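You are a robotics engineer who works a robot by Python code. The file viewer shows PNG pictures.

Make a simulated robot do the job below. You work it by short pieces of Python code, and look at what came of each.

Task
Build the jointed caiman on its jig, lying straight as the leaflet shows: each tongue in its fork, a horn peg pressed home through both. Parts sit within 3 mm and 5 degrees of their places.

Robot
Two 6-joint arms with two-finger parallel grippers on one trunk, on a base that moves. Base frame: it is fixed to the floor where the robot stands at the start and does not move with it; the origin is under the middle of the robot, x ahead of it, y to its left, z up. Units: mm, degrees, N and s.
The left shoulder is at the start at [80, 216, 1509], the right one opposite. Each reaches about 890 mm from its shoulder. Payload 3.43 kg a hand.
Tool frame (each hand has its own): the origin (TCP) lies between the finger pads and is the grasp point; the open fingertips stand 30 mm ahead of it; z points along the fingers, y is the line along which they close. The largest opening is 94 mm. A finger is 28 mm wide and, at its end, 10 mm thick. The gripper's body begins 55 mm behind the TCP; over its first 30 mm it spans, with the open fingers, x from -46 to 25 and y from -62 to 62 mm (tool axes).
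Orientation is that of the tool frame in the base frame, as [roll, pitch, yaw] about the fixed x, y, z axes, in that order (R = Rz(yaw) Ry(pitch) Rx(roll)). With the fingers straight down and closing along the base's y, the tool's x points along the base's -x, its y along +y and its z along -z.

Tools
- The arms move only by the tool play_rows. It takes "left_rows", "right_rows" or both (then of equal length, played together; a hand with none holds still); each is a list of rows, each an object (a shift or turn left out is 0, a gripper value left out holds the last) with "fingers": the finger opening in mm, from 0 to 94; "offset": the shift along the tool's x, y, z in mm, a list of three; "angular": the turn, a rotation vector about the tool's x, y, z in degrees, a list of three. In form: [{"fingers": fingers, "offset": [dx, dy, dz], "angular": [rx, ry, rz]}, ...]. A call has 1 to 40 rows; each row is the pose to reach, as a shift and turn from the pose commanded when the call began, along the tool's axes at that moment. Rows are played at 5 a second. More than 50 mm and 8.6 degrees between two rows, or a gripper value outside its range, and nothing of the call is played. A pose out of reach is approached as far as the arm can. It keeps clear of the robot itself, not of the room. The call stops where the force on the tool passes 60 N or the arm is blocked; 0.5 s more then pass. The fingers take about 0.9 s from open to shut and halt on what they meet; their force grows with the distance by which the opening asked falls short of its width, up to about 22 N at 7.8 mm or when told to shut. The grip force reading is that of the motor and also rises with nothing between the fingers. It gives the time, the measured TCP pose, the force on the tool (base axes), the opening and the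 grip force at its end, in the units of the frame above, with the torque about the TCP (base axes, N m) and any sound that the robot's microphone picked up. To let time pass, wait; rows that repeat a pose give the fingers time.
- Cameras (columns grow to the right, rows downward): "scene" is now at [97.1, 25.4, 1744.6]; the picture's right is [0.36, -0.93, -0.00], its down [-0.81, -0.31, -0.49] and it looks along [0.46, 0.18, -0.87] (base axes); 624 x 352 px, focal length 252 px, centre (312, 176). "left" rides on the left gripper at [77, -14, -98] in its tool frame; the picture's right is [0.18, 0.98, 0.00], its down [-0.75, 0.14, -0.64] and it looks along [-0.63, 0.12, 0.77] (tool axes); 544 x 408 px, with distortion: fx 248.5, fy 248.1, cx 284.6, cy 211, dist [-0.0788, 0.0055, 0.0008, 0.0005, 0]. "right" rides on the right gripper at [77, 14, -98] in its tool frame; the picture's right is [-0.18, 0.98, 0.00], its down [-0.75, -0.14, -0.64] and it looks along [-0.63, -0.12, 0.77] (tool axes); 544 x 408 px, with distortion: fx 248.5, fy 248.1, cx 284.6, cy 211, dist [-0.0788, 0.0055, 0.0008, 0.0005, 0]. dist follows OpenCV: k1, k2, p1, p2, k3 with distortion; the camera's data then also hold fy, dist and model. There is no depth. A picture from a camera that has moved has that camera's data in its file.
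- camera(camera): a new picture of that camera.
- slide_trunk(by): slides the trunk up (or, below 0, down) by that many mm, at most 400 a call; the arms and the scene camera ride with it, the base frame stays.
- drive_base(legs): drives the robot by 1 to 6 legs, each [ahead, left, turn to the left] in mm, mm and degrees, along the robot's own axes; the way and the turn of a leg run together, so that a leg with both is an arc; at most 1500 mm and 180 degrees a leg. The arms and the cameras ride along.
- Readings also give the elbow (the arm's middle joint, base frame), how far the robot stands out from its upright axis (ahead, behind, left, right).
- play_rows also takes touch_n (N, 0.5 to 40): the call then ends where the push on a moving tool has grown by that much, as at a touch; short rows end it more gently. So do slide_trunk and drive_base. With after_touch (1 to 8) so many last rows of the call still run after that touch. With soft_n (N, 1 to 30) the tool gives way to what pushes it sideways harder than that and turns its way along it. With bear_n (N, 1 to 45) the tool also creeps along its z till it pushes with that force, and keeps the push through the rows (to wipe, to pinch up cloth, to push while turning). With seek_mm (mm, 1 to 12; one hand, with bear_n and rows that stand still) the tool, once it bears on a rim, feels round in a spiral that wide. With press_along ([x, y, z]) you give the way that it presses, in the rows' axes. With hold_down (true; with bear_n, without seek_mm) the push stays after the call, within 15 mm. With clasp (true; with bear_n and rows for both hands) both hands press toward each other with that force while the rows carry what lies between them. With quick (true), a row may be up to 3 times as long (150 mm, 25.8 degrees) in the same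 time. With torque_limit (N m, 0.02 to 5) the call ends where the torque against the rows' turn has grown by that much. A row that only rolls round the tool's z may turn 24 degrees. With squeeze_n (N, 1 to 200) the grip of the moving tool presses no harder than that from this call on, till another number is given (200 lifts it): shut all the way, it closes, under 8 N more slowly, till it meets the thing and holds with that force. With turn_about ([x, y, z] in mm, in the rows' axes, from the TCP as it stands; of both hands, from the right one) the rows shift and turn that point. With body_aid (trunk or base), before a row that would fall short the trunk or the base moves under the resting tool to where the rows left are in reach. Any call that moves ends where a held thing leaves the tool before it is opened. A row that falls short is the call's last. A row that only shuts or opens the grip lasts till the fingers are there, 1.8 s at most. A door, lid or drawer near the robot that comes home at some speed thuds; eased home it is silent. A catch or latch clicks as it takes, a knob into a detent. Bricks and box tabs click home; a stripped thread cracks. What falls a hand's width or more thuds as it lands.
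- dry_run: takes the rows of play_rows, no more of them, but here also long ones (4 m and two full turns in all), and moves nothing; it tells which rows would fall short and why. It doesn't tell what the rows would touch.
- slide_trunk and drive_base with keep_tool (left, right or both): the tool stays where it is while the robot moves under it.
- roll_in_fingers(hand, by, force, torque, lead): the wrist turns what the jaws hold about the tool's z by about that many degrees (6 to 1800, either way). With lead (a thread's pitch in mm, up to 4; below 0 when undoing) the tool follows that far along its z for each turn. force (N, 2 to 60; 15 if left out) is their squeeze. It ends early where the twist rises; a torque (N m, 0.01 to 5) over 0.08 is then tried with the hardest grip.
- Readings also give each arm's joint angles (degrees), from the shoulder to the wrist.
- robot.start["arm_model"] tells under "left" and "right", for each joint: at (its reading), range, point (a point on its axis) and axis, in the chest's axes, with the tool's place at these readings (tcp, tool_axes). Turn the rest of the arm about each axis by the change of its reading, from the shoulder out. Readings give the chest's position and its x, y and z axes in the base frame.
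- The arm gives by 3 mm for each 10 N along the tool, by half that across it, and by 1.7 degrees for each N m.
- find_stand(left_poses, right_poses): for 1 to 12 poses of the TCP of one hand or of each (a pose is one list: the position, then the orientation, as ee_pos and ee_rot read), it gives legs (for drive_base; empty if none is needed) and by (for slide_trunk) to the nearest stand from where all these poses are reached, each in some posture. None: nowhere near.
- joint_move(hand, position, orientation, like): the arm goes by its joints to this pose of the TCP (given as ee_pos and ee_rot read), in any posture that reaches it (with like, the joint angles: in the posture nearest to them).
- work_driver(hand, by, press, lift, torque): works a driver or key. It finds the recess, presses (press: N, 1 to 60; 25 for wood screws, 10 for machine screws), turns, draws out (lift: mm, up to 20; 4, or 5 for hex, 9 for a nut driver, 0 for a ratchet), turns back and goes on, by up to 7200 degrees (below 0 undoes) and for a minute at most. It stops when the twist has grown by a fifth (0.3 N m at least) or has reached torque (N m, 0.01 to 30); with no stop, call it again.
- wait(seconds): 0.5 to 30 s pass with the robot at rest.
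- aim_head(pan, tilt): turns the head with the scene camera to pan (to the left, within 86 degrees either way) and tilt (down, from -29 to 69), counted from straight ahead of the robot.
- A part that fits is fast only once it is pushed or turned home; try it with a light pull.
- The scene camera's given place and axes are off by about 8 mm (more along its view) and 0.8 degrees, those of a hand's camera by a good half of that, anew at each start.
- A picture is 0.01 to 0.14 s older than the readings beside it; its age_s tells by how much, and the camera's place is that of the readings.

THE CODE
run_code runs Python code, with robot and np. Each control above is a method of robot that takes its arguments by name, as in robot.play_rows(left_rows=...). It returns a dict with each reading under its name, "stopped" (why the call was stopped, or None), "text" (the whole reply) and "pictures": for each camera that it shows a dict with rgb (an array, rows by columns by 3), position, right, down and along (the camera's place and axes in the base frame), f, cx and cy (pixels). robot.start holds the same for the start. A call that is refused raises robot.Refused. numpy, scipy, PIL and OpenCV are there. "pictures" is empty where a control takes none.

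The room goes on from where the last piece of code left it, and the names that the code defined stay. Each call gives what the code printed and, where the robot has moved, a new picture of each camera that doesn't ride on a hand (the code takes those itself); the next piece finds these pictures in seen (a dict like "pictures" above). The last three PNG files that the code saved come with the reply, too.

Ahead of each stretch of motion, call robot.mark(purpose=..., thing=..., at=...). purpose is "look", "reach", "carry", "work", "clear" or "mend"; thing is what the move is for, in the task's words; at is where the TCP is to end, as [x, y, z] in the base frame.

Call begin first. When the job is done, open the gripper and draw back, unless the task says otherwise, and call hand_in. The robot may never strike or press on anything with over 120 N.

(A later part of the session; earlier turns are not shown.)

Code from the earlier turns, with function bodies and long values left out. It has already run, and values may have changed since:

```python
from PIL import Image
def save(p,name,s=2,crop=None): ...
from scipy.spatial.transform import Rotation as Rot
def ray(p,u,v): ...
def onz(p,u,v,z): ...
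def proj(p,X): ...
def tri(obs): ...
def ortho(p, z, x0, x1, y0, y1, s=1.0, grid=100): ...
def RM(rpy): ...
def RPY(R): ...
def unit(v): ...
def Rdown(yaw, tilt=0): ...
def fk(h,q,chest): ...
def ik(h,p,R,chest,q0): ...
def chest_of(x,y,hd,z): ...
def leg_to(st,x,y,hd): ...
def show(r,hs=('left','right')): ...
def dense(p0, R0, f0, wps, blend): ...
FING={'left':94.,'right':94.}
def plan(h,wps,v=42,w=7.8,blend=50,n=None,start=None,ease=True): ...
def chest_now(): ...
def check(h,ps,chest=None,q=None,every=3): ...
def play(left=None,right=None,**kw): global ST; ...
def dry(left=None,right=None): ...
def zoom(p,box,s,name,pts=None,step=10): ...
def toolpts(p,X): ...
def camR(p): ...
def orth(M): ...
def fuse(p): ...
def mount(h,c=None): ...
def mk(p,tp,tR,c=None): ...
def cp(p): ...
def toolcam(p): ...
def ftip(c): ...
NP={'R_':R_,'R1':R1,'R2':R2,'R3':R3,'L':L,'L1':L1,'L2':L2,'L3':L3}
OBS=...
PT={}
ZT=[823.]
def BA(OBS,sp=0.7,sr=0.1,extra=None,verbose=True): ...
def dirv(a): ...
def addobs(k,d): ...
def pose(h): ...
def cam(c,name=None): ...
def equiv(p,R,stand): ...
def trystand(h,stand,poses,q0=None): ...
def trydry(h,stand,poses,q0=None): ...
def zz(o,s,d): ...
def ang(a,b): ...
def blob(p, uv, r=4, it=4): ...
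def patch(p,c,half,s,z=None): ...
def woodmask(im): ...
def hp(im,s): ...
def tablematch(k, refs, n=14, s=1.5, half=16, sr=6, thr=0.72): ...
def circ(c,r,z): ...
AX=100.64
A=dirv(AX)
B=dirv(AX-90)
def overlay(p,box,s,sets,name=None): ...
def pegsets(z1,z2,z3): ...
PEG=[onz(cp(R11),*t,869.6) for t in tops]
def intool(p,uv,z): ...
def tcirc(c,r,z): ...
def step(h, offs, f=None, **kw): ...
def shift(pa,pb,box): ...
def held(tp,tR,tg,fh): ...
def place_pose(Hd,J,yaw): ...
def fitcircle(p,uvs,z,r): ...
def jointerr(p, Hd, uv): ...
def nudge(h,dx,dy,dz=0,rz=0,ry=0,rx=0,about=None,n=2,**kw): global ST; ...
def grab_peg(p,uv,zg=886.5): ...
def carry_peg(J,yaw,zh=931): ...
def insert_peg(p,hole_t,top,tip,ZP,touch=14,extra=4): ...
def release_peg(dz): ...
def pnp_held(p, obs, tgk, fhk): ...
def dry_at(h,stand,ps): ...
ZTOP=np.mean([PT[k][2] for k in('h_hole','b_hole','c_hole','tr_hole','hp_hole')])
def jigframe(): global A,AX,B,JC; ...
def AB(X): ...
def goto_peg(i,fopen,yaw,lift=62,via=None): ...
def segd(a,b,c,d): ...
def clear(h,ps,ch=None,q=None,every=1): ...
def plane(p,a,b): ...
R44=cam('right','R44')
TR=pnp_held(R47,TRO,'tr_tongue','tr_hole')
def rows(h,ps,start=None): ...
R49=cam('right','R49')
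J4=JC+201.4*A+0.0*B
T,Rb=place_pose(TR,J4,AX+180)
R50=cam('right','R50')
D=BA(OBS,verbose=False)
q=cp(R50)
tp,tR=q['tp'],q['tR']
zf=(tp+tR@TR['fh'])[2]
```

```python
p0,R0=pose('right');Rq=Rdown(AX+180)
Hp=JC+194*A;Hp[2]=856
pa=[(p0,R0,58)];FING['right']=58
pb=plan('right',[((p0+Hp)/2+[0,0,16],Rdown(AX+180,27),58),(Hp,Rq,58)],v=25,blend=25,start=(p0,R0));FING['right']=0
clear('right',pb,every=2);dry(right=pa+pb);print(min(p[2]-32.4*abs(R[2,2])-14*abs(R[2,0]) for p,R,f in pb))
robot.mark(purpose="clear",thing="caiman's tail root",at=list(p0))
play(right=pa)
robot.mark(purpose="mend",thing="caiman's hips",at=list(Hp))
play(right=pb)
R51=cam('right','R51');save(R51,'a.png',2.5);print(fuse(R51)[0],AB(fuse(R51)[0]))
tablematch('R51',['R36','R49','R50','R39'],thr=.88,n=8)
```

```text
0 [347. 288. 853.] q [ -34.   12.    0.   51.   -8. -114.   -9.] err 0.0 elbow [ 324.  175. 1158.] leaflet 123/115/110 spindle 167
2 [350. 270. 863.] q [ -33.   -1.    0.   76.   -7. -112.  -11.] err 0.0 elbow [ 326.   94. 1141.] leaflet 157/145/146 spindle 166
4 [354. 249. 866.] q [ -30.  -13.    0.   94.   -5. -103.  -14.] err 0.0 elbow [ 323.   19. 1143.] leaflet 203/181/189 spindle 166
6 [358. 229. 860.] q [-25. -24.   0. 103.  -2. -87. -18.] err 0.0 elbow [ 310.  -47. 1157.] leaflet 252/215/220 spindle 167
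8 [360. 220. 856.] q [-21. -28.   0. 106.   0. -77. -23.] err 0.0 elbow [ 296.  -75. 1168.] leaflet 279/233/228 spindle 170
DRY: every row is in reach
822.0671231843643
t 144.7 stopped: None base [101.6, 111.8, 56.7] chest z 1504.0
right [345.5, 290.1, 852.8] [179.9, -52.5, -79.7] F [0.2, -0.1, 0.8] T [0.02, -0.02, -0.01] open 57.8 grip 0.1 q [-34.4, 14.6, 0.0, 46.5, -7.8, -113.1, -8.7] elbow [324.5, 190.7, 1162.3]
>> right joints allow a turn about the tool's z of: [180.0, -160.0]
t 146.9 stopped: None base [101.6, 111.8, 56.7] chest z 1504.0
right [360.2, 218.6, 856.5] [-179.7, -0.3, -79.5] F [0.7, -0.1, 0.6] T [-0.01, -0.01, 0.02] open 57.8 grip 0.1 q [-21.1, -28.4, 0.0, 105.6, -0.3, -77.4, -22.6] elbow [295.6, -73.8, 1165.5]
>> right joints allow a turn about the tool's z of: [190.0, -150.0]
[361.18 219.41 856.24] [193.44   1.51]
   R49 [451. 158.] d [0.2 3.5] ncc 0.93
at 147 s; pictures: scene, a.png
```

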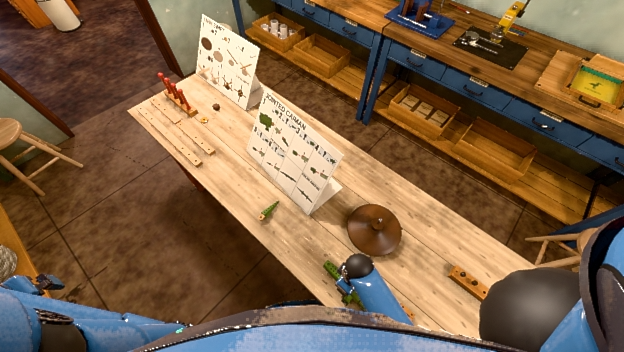

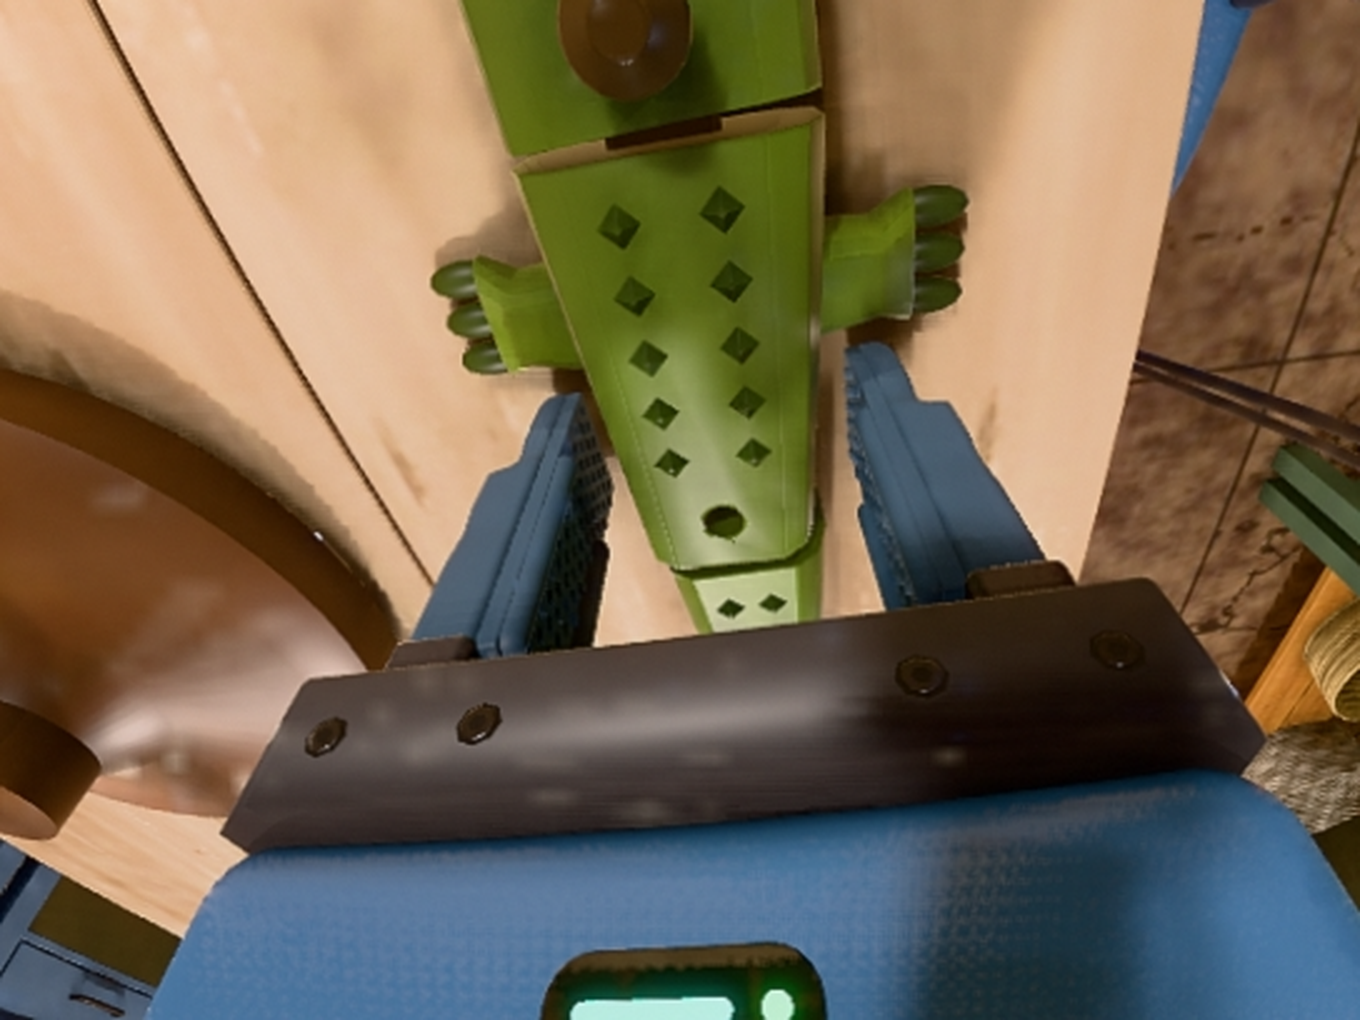

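```python
for k in [k for k in OBS if k.startswith('t_R51')]: del OBS[k]
q=cp(R51);tp,tR=q['tp'],q['tR'];h=tp[2]-ZTOP
tm=(intool(R51,blob(R51,(292,242.7),5),h)+intool(R51,blob(R51,(308.7,240.8),5),h))/2
hh=intool(R51,blob(R51,(289.3,208.5),10),h);pg=intool(R51,(249.5,10.5),h-14.5)
print(tm,hh,pg)
# the axis at the fingers' contact (tool x about +12), between peg 3 and the tail root's scutes
yc=np.interp(12,[tm[0],pg[0]],[tm[1],pg[1]-0.3]);print(yc)
play(right=[(tp+tR@np.array([0,yc,0]),tR,52),(tp+tR@np.array([0,yc,0]),tR,0)],squeeze_n=10)
R52=cam('right','R52');save(R52,'a.png',2.5);zoom(R52,(250,170,340,255),12,'b.png')
```

```text
[-35.12   1.09   4.09] [-8.49 -1.13  4.09] [ 76.28   1.67 -10.41]
1.2089207036620357
t 148.3 stopped: None base [101.6, 111.8, 56.7] chest z 1504.0
right [358.1, 220.2, 855.4] [-179.6, -0.3, -79.5] F [-0.2, 0.5, 1.2] T [0.01, 0.02, 0.01] open 44.4 grip 8.3 q [-21.6, -28.4, 0.0, 105.5, -0.4, -77.2, -22.1] elbow [297.7, -74.4, 1169.0]
>> right joints allow a turn about the tool's z of: [190.0, -150.0]
at 148 s; pictures: scene, a.png, b.png
```

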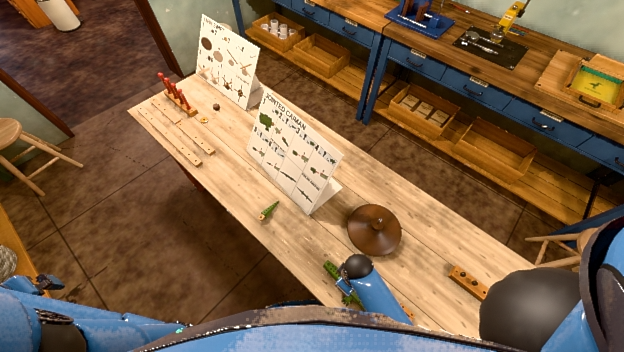

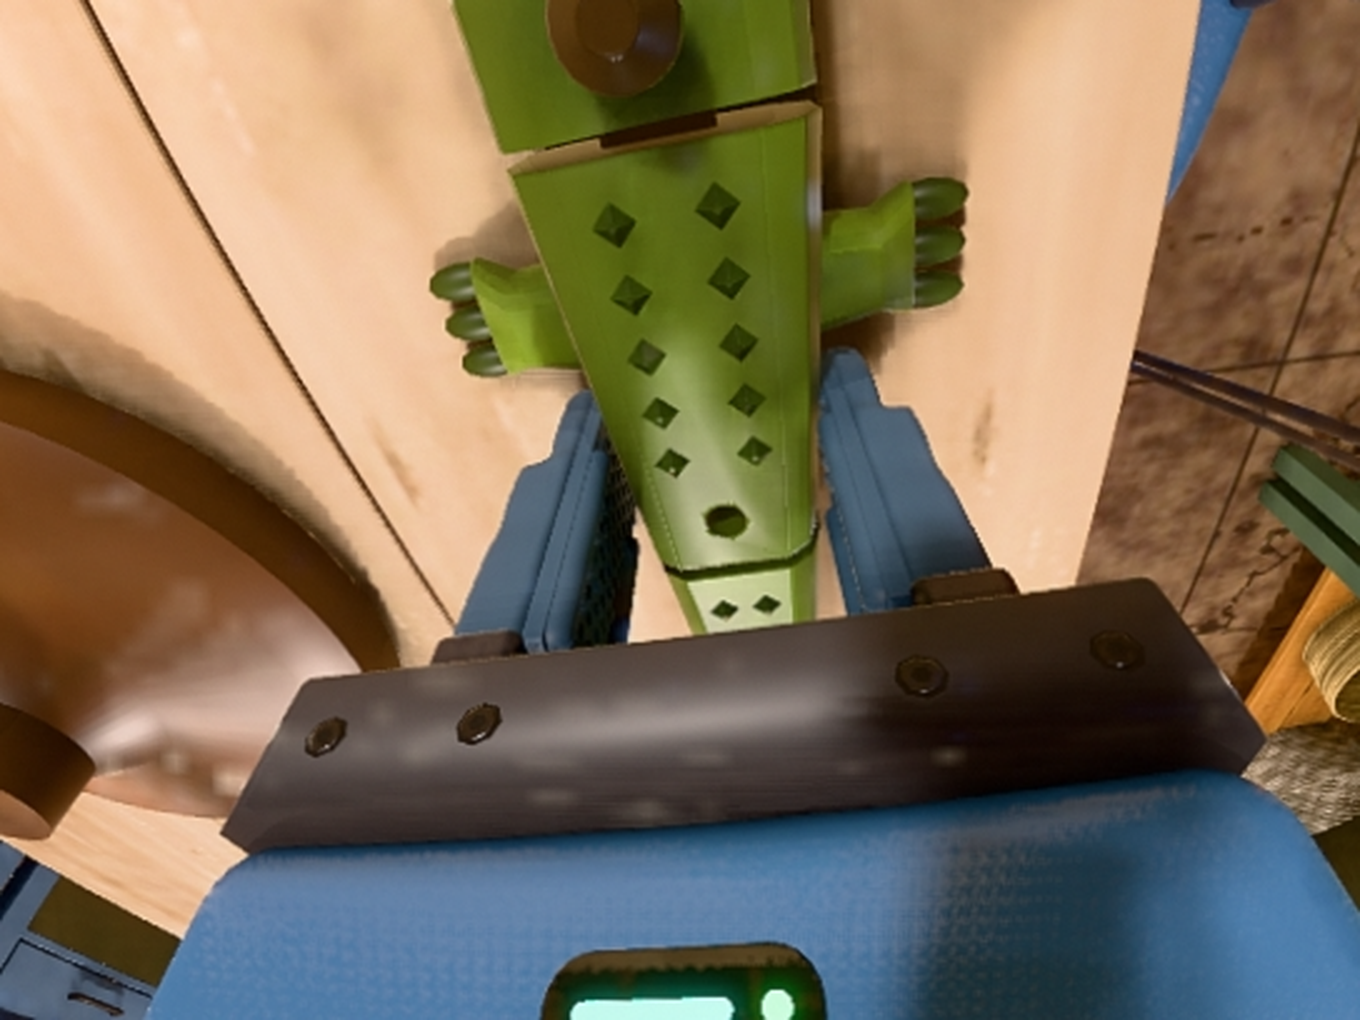

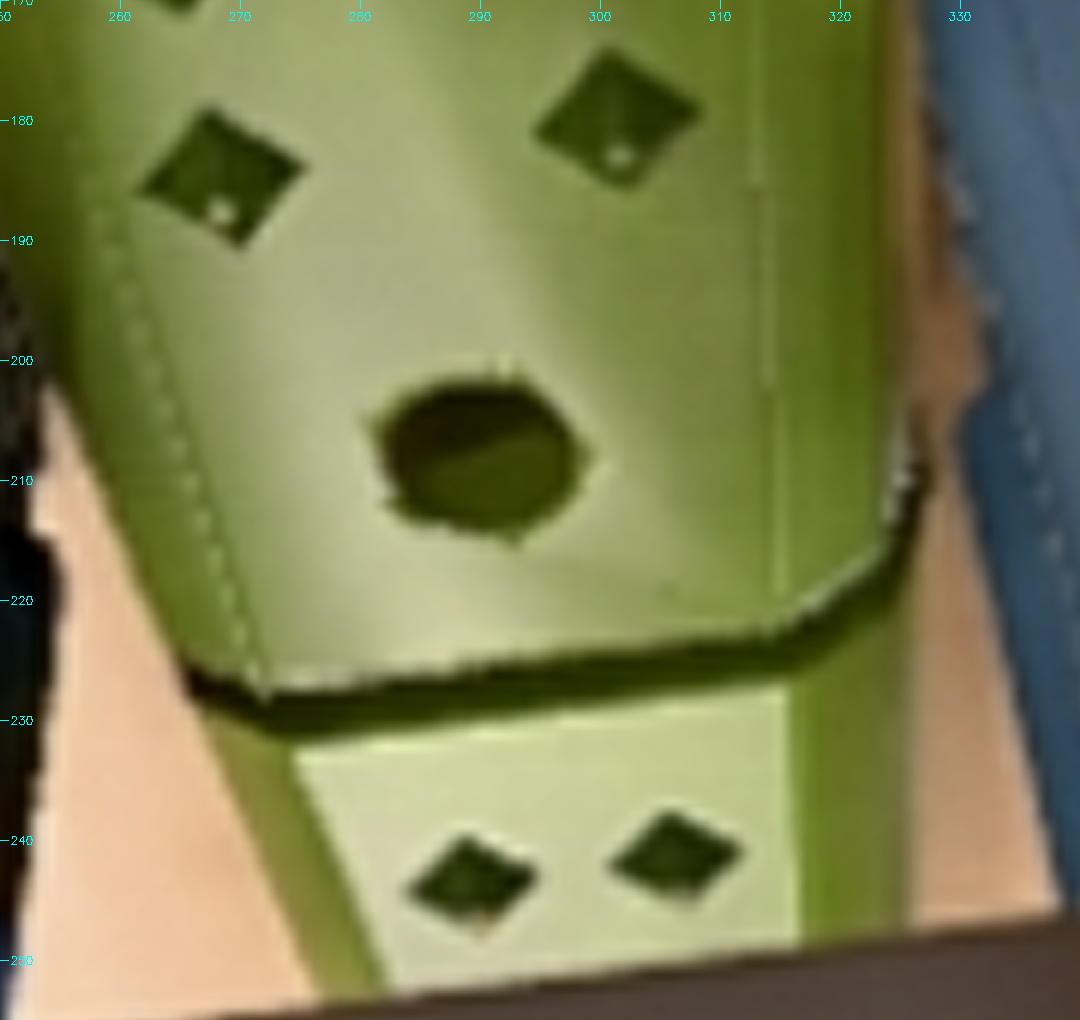

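```python
import inspect
p=cam('scene','S53');save(p,'s.png',2)
save(NP['R52'],'r.png',2)
print(list(NP.keys()))
print({k:np.round(v,1) for k,v in PT.items() if not k.startswith('t_')})
```

```text
['R_', 'R1', 'R2', 'R3', 'L', 'L1', 'L2', 'L3', 'R4', 'R5', 'R6', 'L4', 'R7', 'L5', 'R8', 'R9', 'R10', 'R11', 'R12', 'R13', 'R14', 'R15', 'R16', 'R17', 'R18', 'R19', 'R20', 'R21', 'R22', 'R23', 'R24', 'R25', 'R26', 'R27', 'R28', 'R29', 'R30', 'R31', 'R32', 'R33', 'R34', 'R35', 'R36', 'R37', 'R38', 'R39', 'R40', 'R41', 'R42', 'R43', 'R44', 'R45', 'R46', 'R47', 'R48', 'R49', 'R50', 'R51', 'R52', 'S53']
{'h_nL': array([688.9, 543.3, 835.4]), 'h_nR': array([698.6, 540.9, 835.2]), 'h_eyeR': array([729.5, 615.8, 855.2]), 'h_eyeL': array([696.1, 624.2, 855. ]), 'h_hole': array([720.5, 651. , 852.4]), 'tr_hole': array([663.5, 714.3, 852.7]), 'tr_tongue': array([664.7, 790.3, 839.6]), 'tr_s1': array([659.4, 763.8, 851.8]), 'tr_s2': array([669.3, 763.8, 851.6]), 'tt_tongue': array([250.4, 591.9, 836.7]), 'tt_tip': array([347.2, 616.1, 820.4]), 'b_tongue': array([800.2, -79. , 840.4]), 'tr_s3': array([658.9, 730. , 852.9]), 'tr_s4': array([668.7, 729.9, 852.8]), 'hp_tongue': array([811.4, 105.9, 840.5]), 'hp_l1': array([786.2, 112.7, 853.2]), 'hp_l3': array([764.2, 112. , 852.5]), 'hp_l5': array([742.2, 111. , 852.9]), 'hp_r1': array([786.9,  96.9, 852.8]), 'hp_r3': array([764.8,  95.8, 852.6]), 'hp_r5': array([743. ,  95. , 852.7]), 'b_hole': array([786.6,  -5.5, 852.4]), 'b_f1': array([800.3, -19. , 852.1]), 'b_f4': array([806.4, -51.5, 852.2]), 'b_m1': array([789.4, -21.1, 852.2]), 'b_m4': array([795.5, -53.6, 852.4]), 'b_n1': array([778.6, -23.2, 852.6]), 'c_hole': array([387.6,  71.3, 852.7]), 'j_fl': array([455.5,  56.6, 830.9]), 'j_fr': array([461.4,  25. , 831. ]), 'j_nl': array([329.5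,  32.8, 830.9]), 'j_nr': array([335.3,   1.4, 831.2]), 'c_n1': array([390.9,  10.7, 853.5]), 'c_n2': array([388.8,  21.3, 853.5]), 'c_f2': array([404.4,  24.3, 853.5]), 'rk_s1': array([676.4,  20.6, 848.6]), 'J1': array([403.2, -12. , 852. ]), 'rk_s2': array([ 712.4, -170.4,  848.8]), 'rk_c1': array([ 692.5, -182.2,  848. ]), 'rk_c2': array([ 735.4, -174.3,  848.1]), 'e_a': array([425.5, -40.1, 855.2]), 'e_b': array([392. , -46.2, 855.4]), 'J2': array([387.5,  71.1, 851.8]), 'hp_hole': array([726.5, 102.4, 852.5]), 'J3': array([374. , 144.2, 852.9]), 'J4a': array([360.2, 227.3, 852.8])}
at 148 s; pictures: s.png, r.png
```

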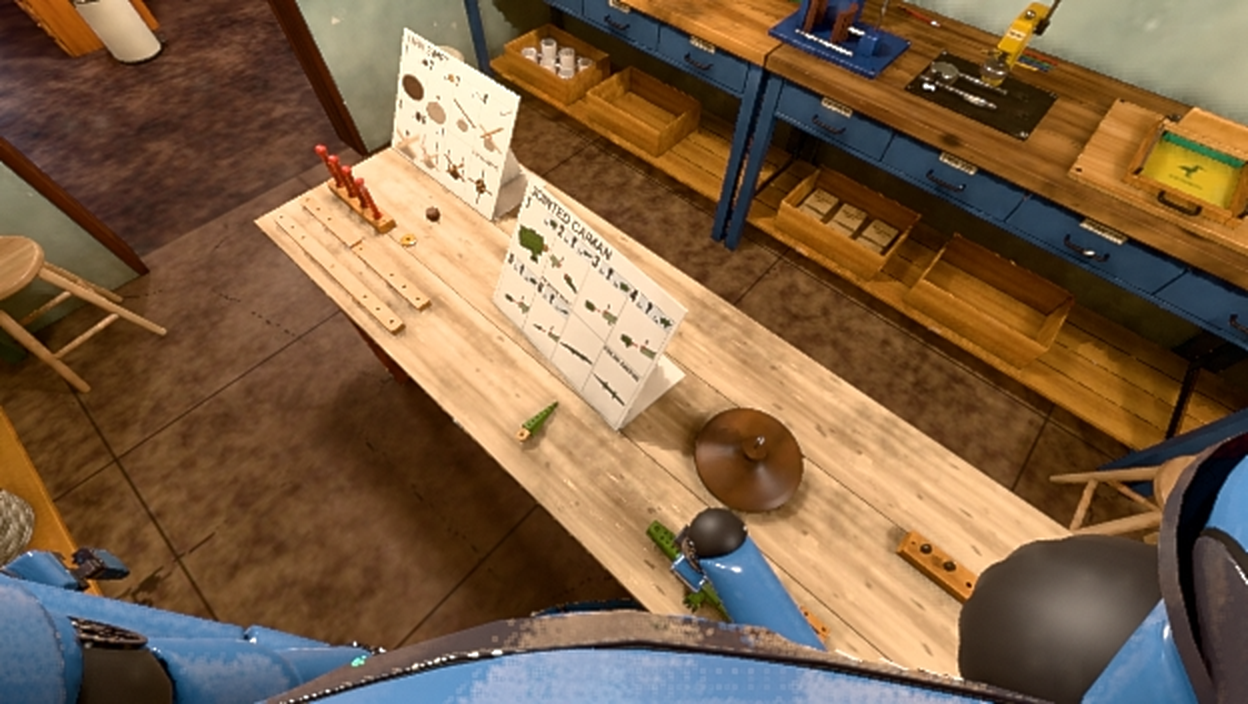

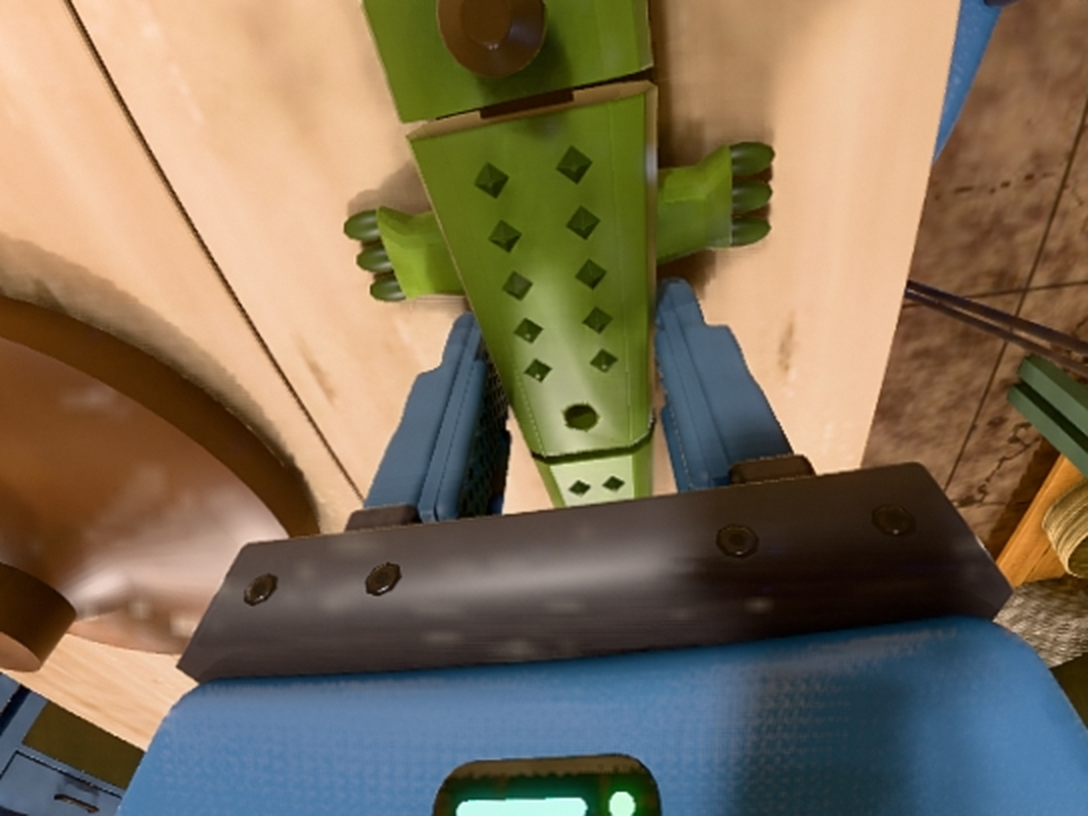

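```python
p0,R0=pose('right');print(p0,RPY(R0),FING)
YAW=AX+180
pre=np.array([PEG[1][0],PEG[1][1],914.])
for via in ([],[(np.array([470,190,940.]),None,None)],[(np.array([510,185,945.]),None,None)]):
    w=[(p0+[0,0,72],None,58)]+via+[(pre+[-25,20,16],Rdown(YAW),32),(pre,Rdown(YAW),32)]
    pr=plan('right',w,v=42,blend=[22]+[70]*len(via)+[20])
    print(len(pr));dry(right=pr)
clear('right',pr,every=2)
```

```text
[359.12 220.3  855.58] [-179.73   -0.3   -79.52] {'left': 94.0, 'right': 0}
14
DRY: right hand would fall short: row 6, 7, 8, 9, 10, 11, 12, 13, 14 (row 6: the arm would meet the robot's body; short by 42.0 mm and 0.0 degrees; another posture of the arm reaches the last pose; with body_aid the robot looks for a place from which the rows are in reach)
14
DRY: right hand would fall short: row 6, 7, 8, 9, 10, 11, 12, 13, 14 (row 6: the arm would meet the robot's body; short by 18.0 mm and 0.0 degrees; another posture of the arm reaches the last pose; with body_aid the robot looks for a place from which the rows are in reach)
14
DRY: right hand would fall short: row 6, 7, 8, 9, 10, 11, 12, 13, 14 (row 6: the arm would meet the robot's body; short by 4.0 mm and 0.0 degrees; another posture of the arm reaches the last pose; with body_aid the robot looks for a place from which the rows are in reach)
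0 [359. 220. 866.] q [-22. -29.   0. 108.  -0. -79. -22.] err 0.0 elbow [ 297.  -77. 1169.] leaflet 281/233/229 spindle 170
2 [378. 216. 930.] q [-15. -31.   0. 120.  -0. -90. -29.] err 0.0 elbow [ 277.  -84. 1174.] leaflet 294/242/239 spindle 154
4 [459. 196. 939.] q [ 11. -27.   0. 120.  -0. -93. -55.] err 0.0 elbow [ 234.  -31. 1164.] leaflet 283/256/249 spindle 97
6 [531. 154. 942.] q [ 32. -21.   0. 117.  -0. -95. -76.] err 0.0 elbow [ 238.   23. 1153.] leaflet 310/305/293 spindle 98
8 [583.  89. 938.] q [ 51. -16.   0. 112.  -0. -96. -95.] err 0.0 elbow [ 265.   56. 1145.] leaflet 373/379/361 spindle 160
10 [634.  22. 933.] q [  64.   -7.    0.  104.   -0.  -96. -108.] err 0.0 elbow [ 316.   64. 1140.] leaflet 425/454/431 spindle 234
12 [680. -30. 919.] q [  71.    2.    0.   91.   -0.  -93. -115.] err 0.0 elbow [ 372.   50. 1143.] leaflet 443/515/492 spindle 298
13 [688. -36. 914.] q [  72.    3.    0.   89.   -0.  -92. -116.] err 0.0 elbow [ 380.   48. 1144.] leaflet 444/522/499 spindle 306
at 148 s; pictures: scene
```

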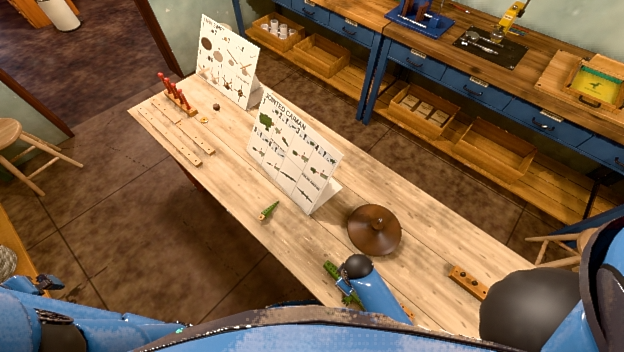

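```python
print(A,B,JC,AX)
J4=np.r_[(JC+201*A)[:2],0];J5=np.r_[(JC+276.2*A)[:2],0];print(J4,J5)
def P3(xy,z): return np.array([xy[0],xy[1],z],float)
Rp=Rdown(YAW)
def line(a,Ra,b,Rb,n):
    rv=Rot.from_matrix(Ra.T@Rb).as_rotvec()
    return [(a+(b-a)*k/n,Ra@Rot.from_rotvec(rv*k/n).as_matrix(),30) for k in range(1,n+1)]
TT=np.array([282,599,850.]);Rt=Rdown(194)
for stand in [(23,297,30,1500),(40,270,32,1500),(60,240,35,1470)]:
    print(stand)
    s1=[(P3(J4,935),Rp,30)]+line(P3(J4,935),Rp,P3(PEG[1],935),Rp,6)+[(P3(PEG[1],889),Rp,30)]+line(P3(PEG[1],945),Rp,P3(J4,935),Rp,6)+[(P3(J4,880),Rp,30),(P3(J4,935),Rp,30)]
    s1+=line(P3(J4,935),Rp,TT+[0,0,70],Rt,6)+[(TT,Rt,30)]+line(TT+[0,0,40],Rt,P3(J5+65*A,860),Rp,5)+[(P3(J5+34*A,848),Rp,30),(P3(J5+34*A,935),Rp,30)]
    dry_at('right',stand,s1)
    s2=[(P3(J5+34*A,935),Rp,30),(P3((430,170),940),Rp,30)]+line(P3((430,170),940),Rp,P3(PEG[0],935),Rp,6)+[(P3(PEG[0],889),Rp,30)]+line(P3(PEG[0],945),Rp,P3((430,170),940),Rp,6)+[(P3(J5,935),Rp,30),(P3(J5,880),Rp,30)]
    dry_at('right',stand,s2)
```

```text
[-0.18  0.98  0.  ] [0.98 0.18 0.  ] [395.41  29.02 830.83] 100.64
[358.3  226.56   0.  ] [344.41 300.47   0.  ]
(23, 297, 30, 1500)
every row is in reach
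every row is in reach
(40, 270, 32, 1500)
right hand would fall short: row 3, 4, 5, 6, 7, 8, 9, 10, 11, 12, 13 (row 3: the arm would meet the robot's body; short by 45.0 mm and 0.0 degrees; another posture of the arm reaches the last pose; with body_aid the robot looks for a place from which the rows 
every row is in reach
(60, 240, 35, 1470)
right hand would fall short: row 3, 4, 5, 6, 7, 8, 9, 10, 11, 12, 13 (row 3: the arm would meet the robot's body; short by 39.0 mm and 0.0 degrees; another posture of the arm reaches the last pose; with body_aid the robot looks for a place from which the rows 
right hand would fall short: row 3, 4, 5, 6, 7, 8, 9, 10, 11, 12, 13, 14 (row 3: the arm would meet the robot's body; short by 36.0 mm and 0.0 degrees; another posture of the arm reaches the last pose; with body_aid the robot looks for a place from which the r
at 148 s; pictures: scene
```

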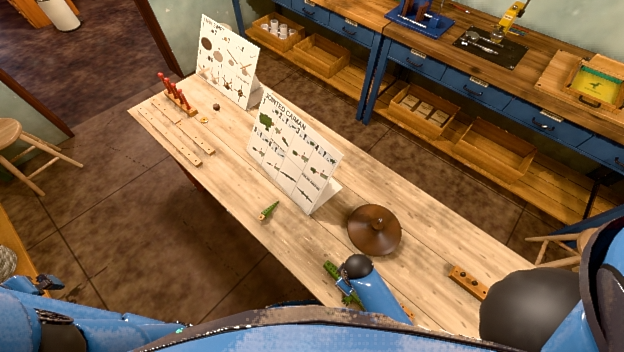

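```python
for stand in [(23,297,25,1504),(30,290,27,1504),(15,305,27,1504),(35,300,22,1504),(23,297,33,1504)]:
    print(stand)
    dry_at('right',stand,s1);dry_at('right',stand,s2)
stand=(23,297,26,1504)
```

```text
(23, 297, 25, 1504)
every row is in reach
every row is in reach
(30, 290, 27, 1504)
every row is in reach
every row is in reach
(15, 305, 27, 1504)
every row is in reach
every row is in reach
(35, 300, 22, 1504)
right hand would fall short: row 23 (row 23: the arm would meet the robot's body; short by 64.0 mm and 0.0 degrees; another posture of the arm reaches the last pose; with body_aid the robot looks for a place from which the rows are in reach)
every row is in reach
(23, 297, 33, 1504)
right hand would fall short: row 2, 3, 4, 5, 6, 7, 8, 9, 10, 11, 12, 13, 14 (row 2: the arm would meet the robot's body; short by 42.0 mm and 0.0 degrees; another posture of the arm reaches the last pose; with body_aid the robot looks for a place from which th
right hand would fall short: row 2, 3, 4, 5, 6, 7, 8, 9, 10, 11, 12, 13, 14, 15 (row 2: the arm would meet the robot's body; short by 40.0 mm and 0.0 degrees; another posture of the arm reaches the last pose; with body_aid the robot looks for a place from whic
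at 148 s; pictures: scene
```

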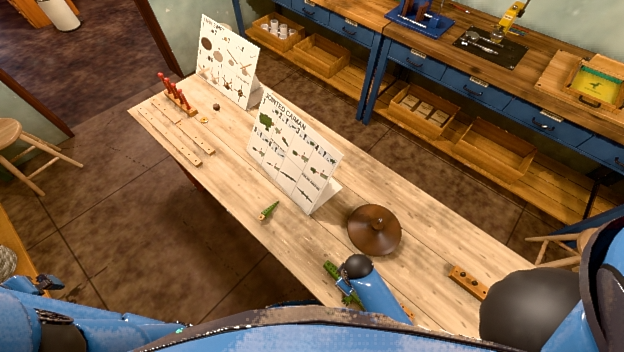

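```python
p0,R0=pose('right')
up=p0+[0,0,78]
robot.mark(purpose="clear",thing="hips",at=list(up))
play(right=[(p0,R0,58)]+plan('right',[(up,R0,58)],v=36),squeeze_n=200)
p=cam('right','R53');save(p,'r.png',2)
```

```text
t 150.3 stopped: None base [101.6, 111.8, 56.7] chest z 1504.0
right [360.1, 219.6, 930.9] [-179.7, 0.0, -79.5] F [0.4, -0.5, 0.1] T [-0.01, -0.01, -0.01] open 58.0 grip 0.0 q [-21.1, -31.5, 0.0, 121.3, -0.3, -89.7, -22.7] elbow [291.7, -92.0, 1178.6]
>> right joints allow a turn about the tool's z of: [190.0, -150.0]
at 150 s; pictures: scene, r.png
```

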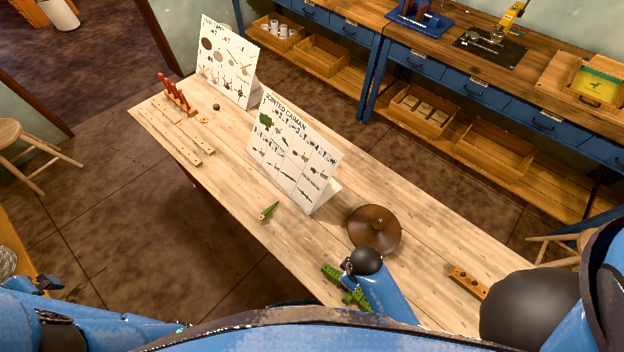

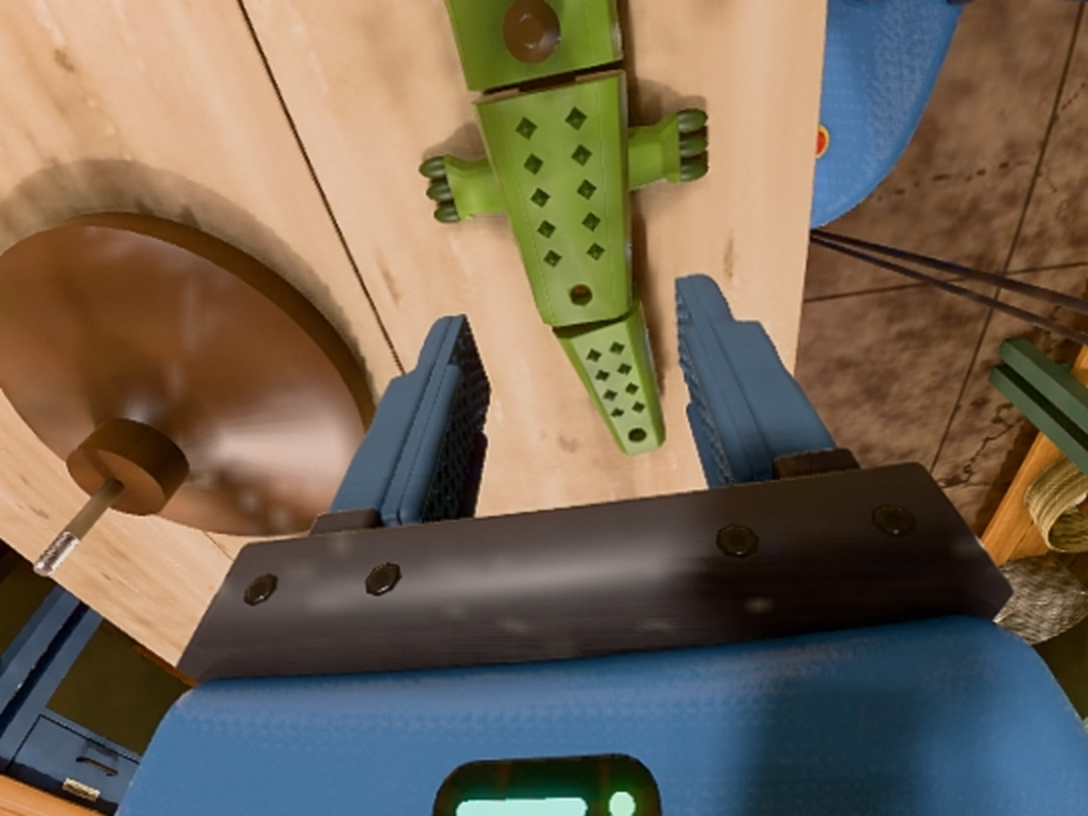

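```python
p=NP['R53'];q=cp(p)
zoom(p,(250,110,360,240),7,'z.png')
im=ortho(q,ZTOP,290,440,110,330,s=4,grid=50);Image.fromarray(im).save('o.png')
im=ortho(cp(NP['R52']),ZTOP,290,440,110,330,s=4,grid=50);Image.fromarray(im).save('o2.png')
for n,uv in dict(J4=(290.5,147.3),J5=(318.5,217.3),s1=(297,177.5),s2=(308.7,174.5)).items():
    b=blob(p,uv,r=4);X=onz(q,*b,ZTOP);print(n,np.round(b,1),X,AB(X))
```

```text
J4 [290.5 147.6] [357.89 229.24 852.15] [203.71   0.09]
J5 [318.3 217. ] [330.15 300.04 852.15] [278.42 -14.1 ]
s1 [296.5 177.3] [352.34 256.07 852.15] [231.1   -0.41]
s2 [308.1 173.6] [342.9  252.41 852.15] [229.25 -10.36]
at 150 s; pictures: z.png, o.png, o2.png
```

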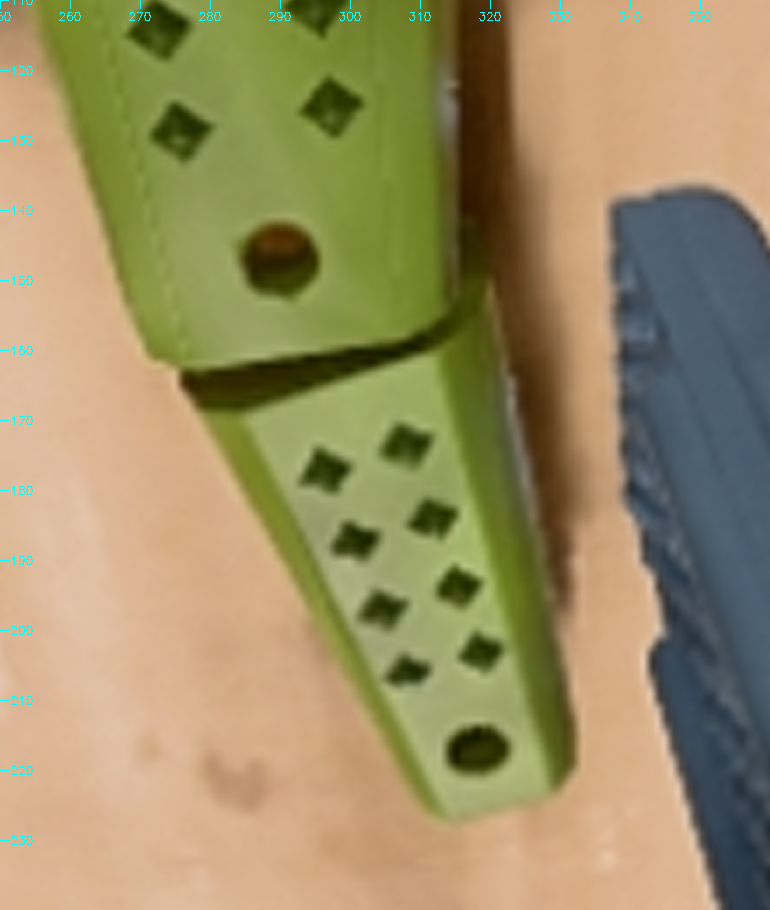

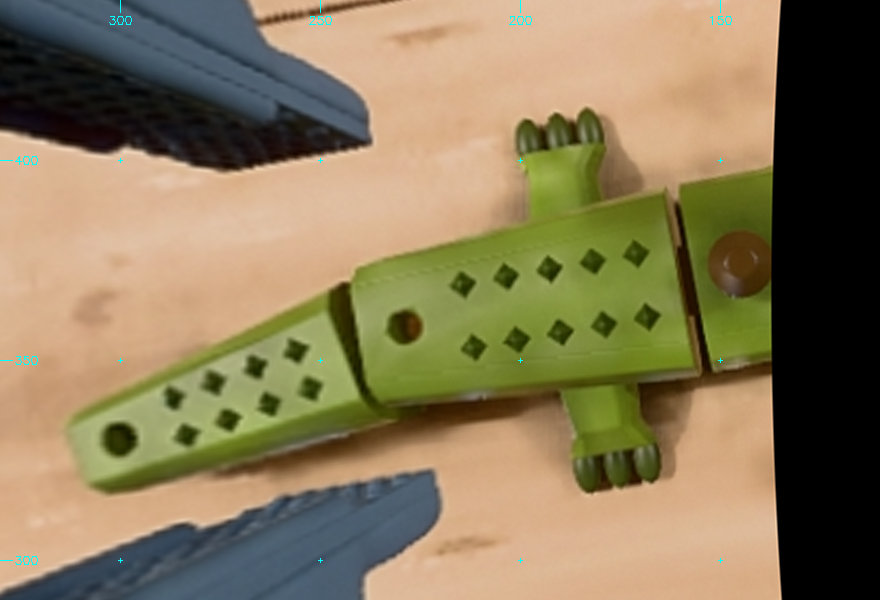

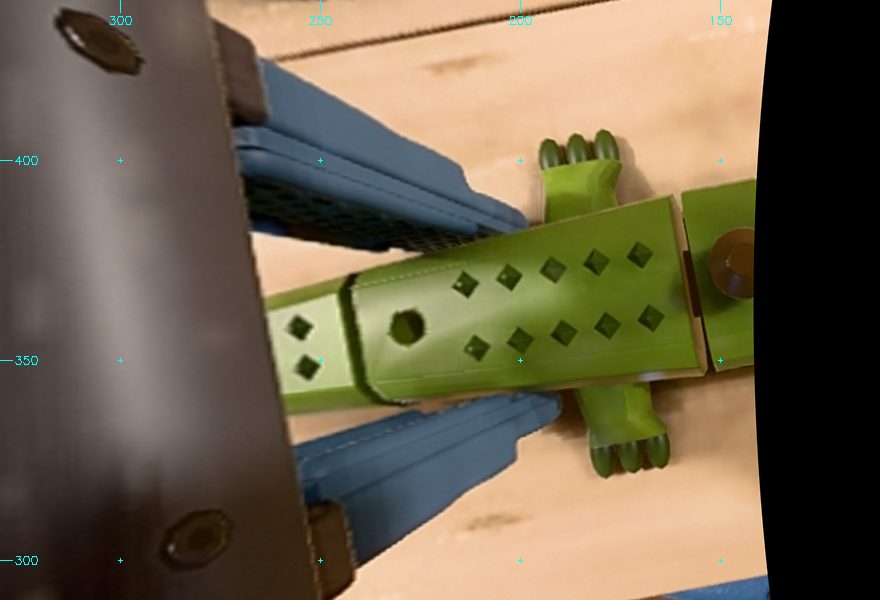

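```python
p=NP['R53'];q=cp(p)
obs={k:blob(p,uv,r=r_) for k,(uv,r_) in dict(tr_hole=((318.3,217),5),tr_s1=((296.5,177.3),4),tr_s2=((308.1,173.6),4),tr_s3=((308.2,205.8),3.5),tr_s4=((318.7,203),3.5)).items()}
def fit2(q,obs,keys,z=ZTOP):
    # rigid fit in the plane of model points to their places seen on the plane z
    M=np.array([PT[k][:2] for k in obs]);S=np.array([onz(q,*uv,z)[:2] for uv in obs.values()])
    best=None
    cm,cs=M.mean(0),S.mean(0);H=(M-cm).T@(S-cs);th=np.arctan2(H[0,1]-H[1,0],H[0,0]+H[1,1]);R=np.array([[np.cos(th),-np.sin(th)],[np.sin(th),np.cos(th)]])
    print('res',np.round((M-cm)@R.T+cs-S,2).tolist())
    return [np.r_[R@(PT[k][:2]-cm)+cs,z] for k in keys]
for sw in (0,1):
    o=dict(obs)
    if sw: o['tr_s1'],o['tr_s2'],o['tr_s3'],o['tr_s4']=o['tr_s2'],o['tr_s1'],o['tr_s4'],o['tr_s3']
    tg,fh=fit2(q,o,['tr_tongue','tr_hole']);print(AB(tg),AB(fh),ang(tg,fh))
print('fork',AB(onz(q,290.2,147.1,ZTOP)))
for uv in [(263,64),(288,58.5),(276,129),(297.3,125.3)]:
    print(AB(onz(q,*blob(p,uv,r=5),ZTOP)))
zoom(p,(275,132,305,162),24,'z.png',step=5)
```

```text
Traceback (most recent call last):
  File "code105", line 2, in <module>
    obs={k:blob(p,uv,r=r_) for k,(uv,r_) in dict(tr_hole=((318.3,217),5),tr_s1=((296.5,177.3),4),tr_s2=((308.1,173.6),4),tr_s3=((308.2,205.8),3.5),tr_s4=((318.7,203),3.5)).items()}
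           ~~~~^^^^^^^^^^^
  File "code30", line 7, in blob
    w=g[ys,xs];d=np.hypot(xs-u,ys-v);bg=np.median(w[(d>r)&(d<r+2)]);lo=np.percentile(w[d<r],10)
      ~^^^^^^^
IndexError: arrays used as indices must be of integer (or boolean) type
at 150 s; pictures: none, as the robot has not moved
```

```python
obs={k:blob(p,uv,r=r_) for k,(uv,r_) in dict(tr_hole=((318.3,217),5),tr_s1=((296.5,177.3),4),tr_s2=((308.1,173.6),4),tr_s3=((308.2,205.8),4),tr_s4=((318.7,203),4)).items()}
def fit2(q,obs,keys,z=ZTOP):
    # rigid fit in the plane of model points to their places seen on the plane z
    M=np.array([PT[k][:2] for k in obs]);S=np.array([onz(q,*uv,z)[:2] for uv in obs.values()])
    cm,cs=M.mean(0),S.mean(0);H=(M-cm).T@(S-cs);th=np.arctan2(H[0,1]-H[1,0],H[0,0]+H[1,1]);R=np.array([[np.cos(th),-np.sin(th)],[np.sin(th),np.cos(th)]])
    print('res',np.round((M-cm)@R.T+cs-S,2).tolist())
    return [np.r_[R@(PT[k][:2]-cm)+cs,z] for k in keys]
for sw in (0,1):
    o=dict(obs)
    if sw: o['tr_s1'],o['tr_s2'],o['tr_s3'],o['tr_s4']=o['tr_s2'],o['tr_s1'],o['tr_s4'],o['tr_s3']
    tg,fh=fit2(q,o,['tr_tongue','tr_hole']);print(AB(tg),AB(fh),ang(tg,fh))
print('fork',AB(onz(q,290.2,147.1,ZTOP)))
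for uv in [(263,64),(288,58.5),(276,129),(297.3,125.3)]:
    print(AB(onz(q,*blob(p,uv,r=5),ZTOP)))
zoom(p,(275,132,305,162),24,'z.png',step=5)
```

```text
res [[-0.04, 0.03], [0.04, -0.48], [0.24, -0.46], [-0.2, 0.58], [-0.05, 0.32]]
[203.65  -0.62] [278.47 -13.97] 110.75767320965736
res [[-0.08, 0.01], [9.52, 3.2], [-9.15, -4.11], [9.13, 3.88], [-9.42, -2.99]]
[203.67  -0.53] [278.46 -14.02] 110.86390365186851
fork [203.3    0.24]
[142.96   7.8 ]
[143.08  -8.28]
[186.89   8.21]
[187.11  -7.81]
at 150 s; pictures: z.png
```

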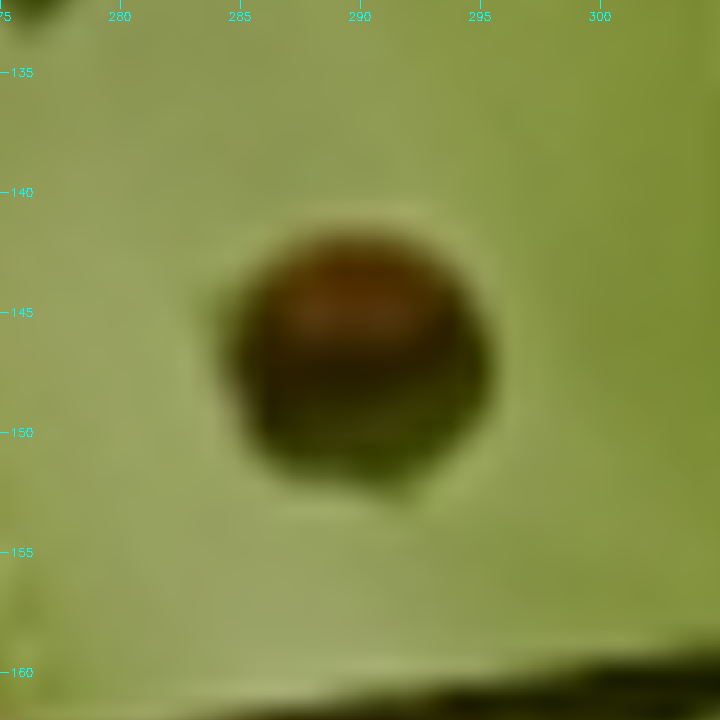

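```python
o=dict(obs);tg,fh=fit2(q,o,['tr_tongue','tr_hole']);yw=ang(tg,fh);d=unit((fh-tg)*[1,1,0])
G=tg+47*d;G[2]=854.5;Rg=Rdown(yw+180)
pr=plan('right',[(G+[0,0,42],Rg,52),(G,Rg,52)],v=22,blend=20)
dry(right=pr);print(G,len(pr))
robot.mark(purpose="mend",thing="tail root",at=list(G))
play(right=pr+[(G,Rg,0)],squeeze_n=8)
p=cam('right','R54');save(p,'r.png',2)
```

```text
res [[-0.04, 0.03], [0.04, -0.48], [0.24, -0.46], [-0.2, 0.58], [-0.05, 0.32]]
DRY: every row is in reach
[340.54 273.   854.5 ] 7
t 154.0 stopped: None base [101.6, 111.8, 56.7] chest z 1504.0
right [339.3, 272.2, 856.2] [179.6, -0.2, -69.0] F [-0.8, -0.8, 0.5] T [-0.01, -0.02, 0.03] open 36.1 grip 6.6 q [-28.9, -21.1, 0.0, 101.1, 0.3, -80.3, -25.5] elbow [321.5, -33.1, 1152.8]
>> right joints allow a turn about the tool's z of: [190.0, -140.0]
at 154 s; pictures: scene, r.png
```

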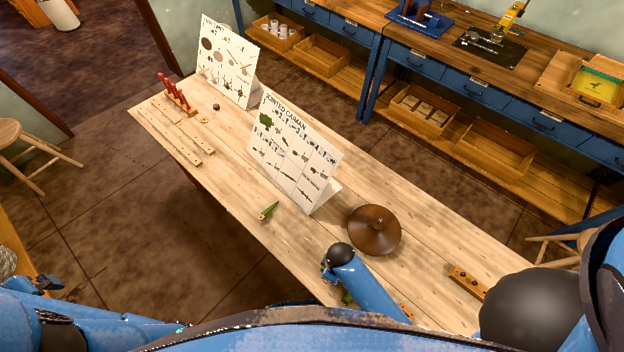

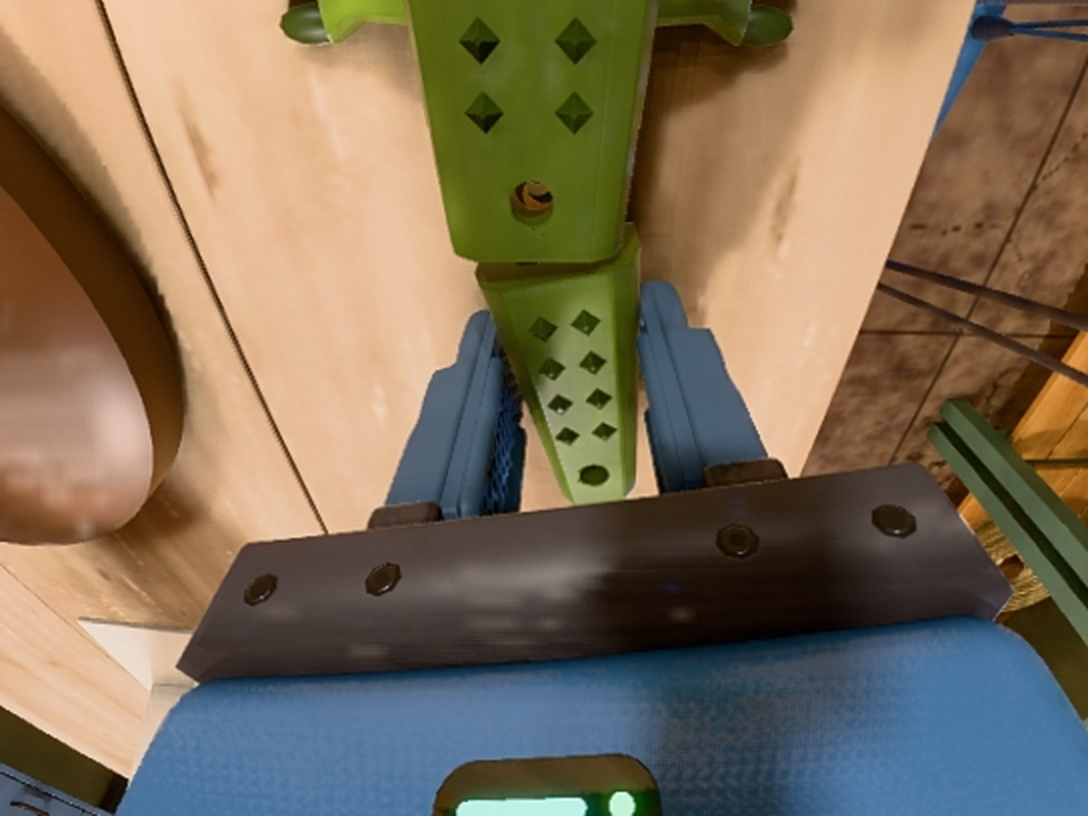

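```python
p=NP['R54'];q=cp(p);print(q['tp'],RPY(q['tR']))
obs={k:blob(p,uv,r=r_) for k,(uv,r_) in dict(tr_hole=((296.8,237.5),8),tr_s1=((271.5,164.3),7),tr_s2=((292.8,161),7),tr_s3=((283.5,217.8),6),tr_s4=((302,215.5),6)).items()}
tg,fh=fit2(q,obs,['tr_tongue','tr_hole']);print(AB(tg),AB(fh),ang(tg,fh))
fk_=onz(q,265.8,101,ZTOP);print('fork',AB(fk_))
hs=[onz(q,*blob(p,uv,r=11),ZTOP) for uv in [(240,20),(287,20),(242,56),(287,56)]]
print([AB(h) for h in hs])
zoom(p,(235,75,325,255),5,'z.png',pts=list(obs.values())+[(265.8,101)])
zoom(p,(250,85,282,117),22,'z2.png',pts=[(265.8,101)],step=5)
```

```text
[340.   272.08 856.05] [179.59  -0.14 -69.02]
res [[-0.04, -0.04], [0.03, -0.49], [0.25, -0.35], [-0.24, 0.47], [0.01, 0.41]]
[204.13  -1.53] [278.99 -14.66] 110.58907436816084
fork [203.19  -0.18]
[array([176.64,   7.56]), array([176.44,  -8.48]), array([187.56,   7.69]), array([187.42,  -8.3 ])]
at 154 s; pictures: z.png, z2.png
```

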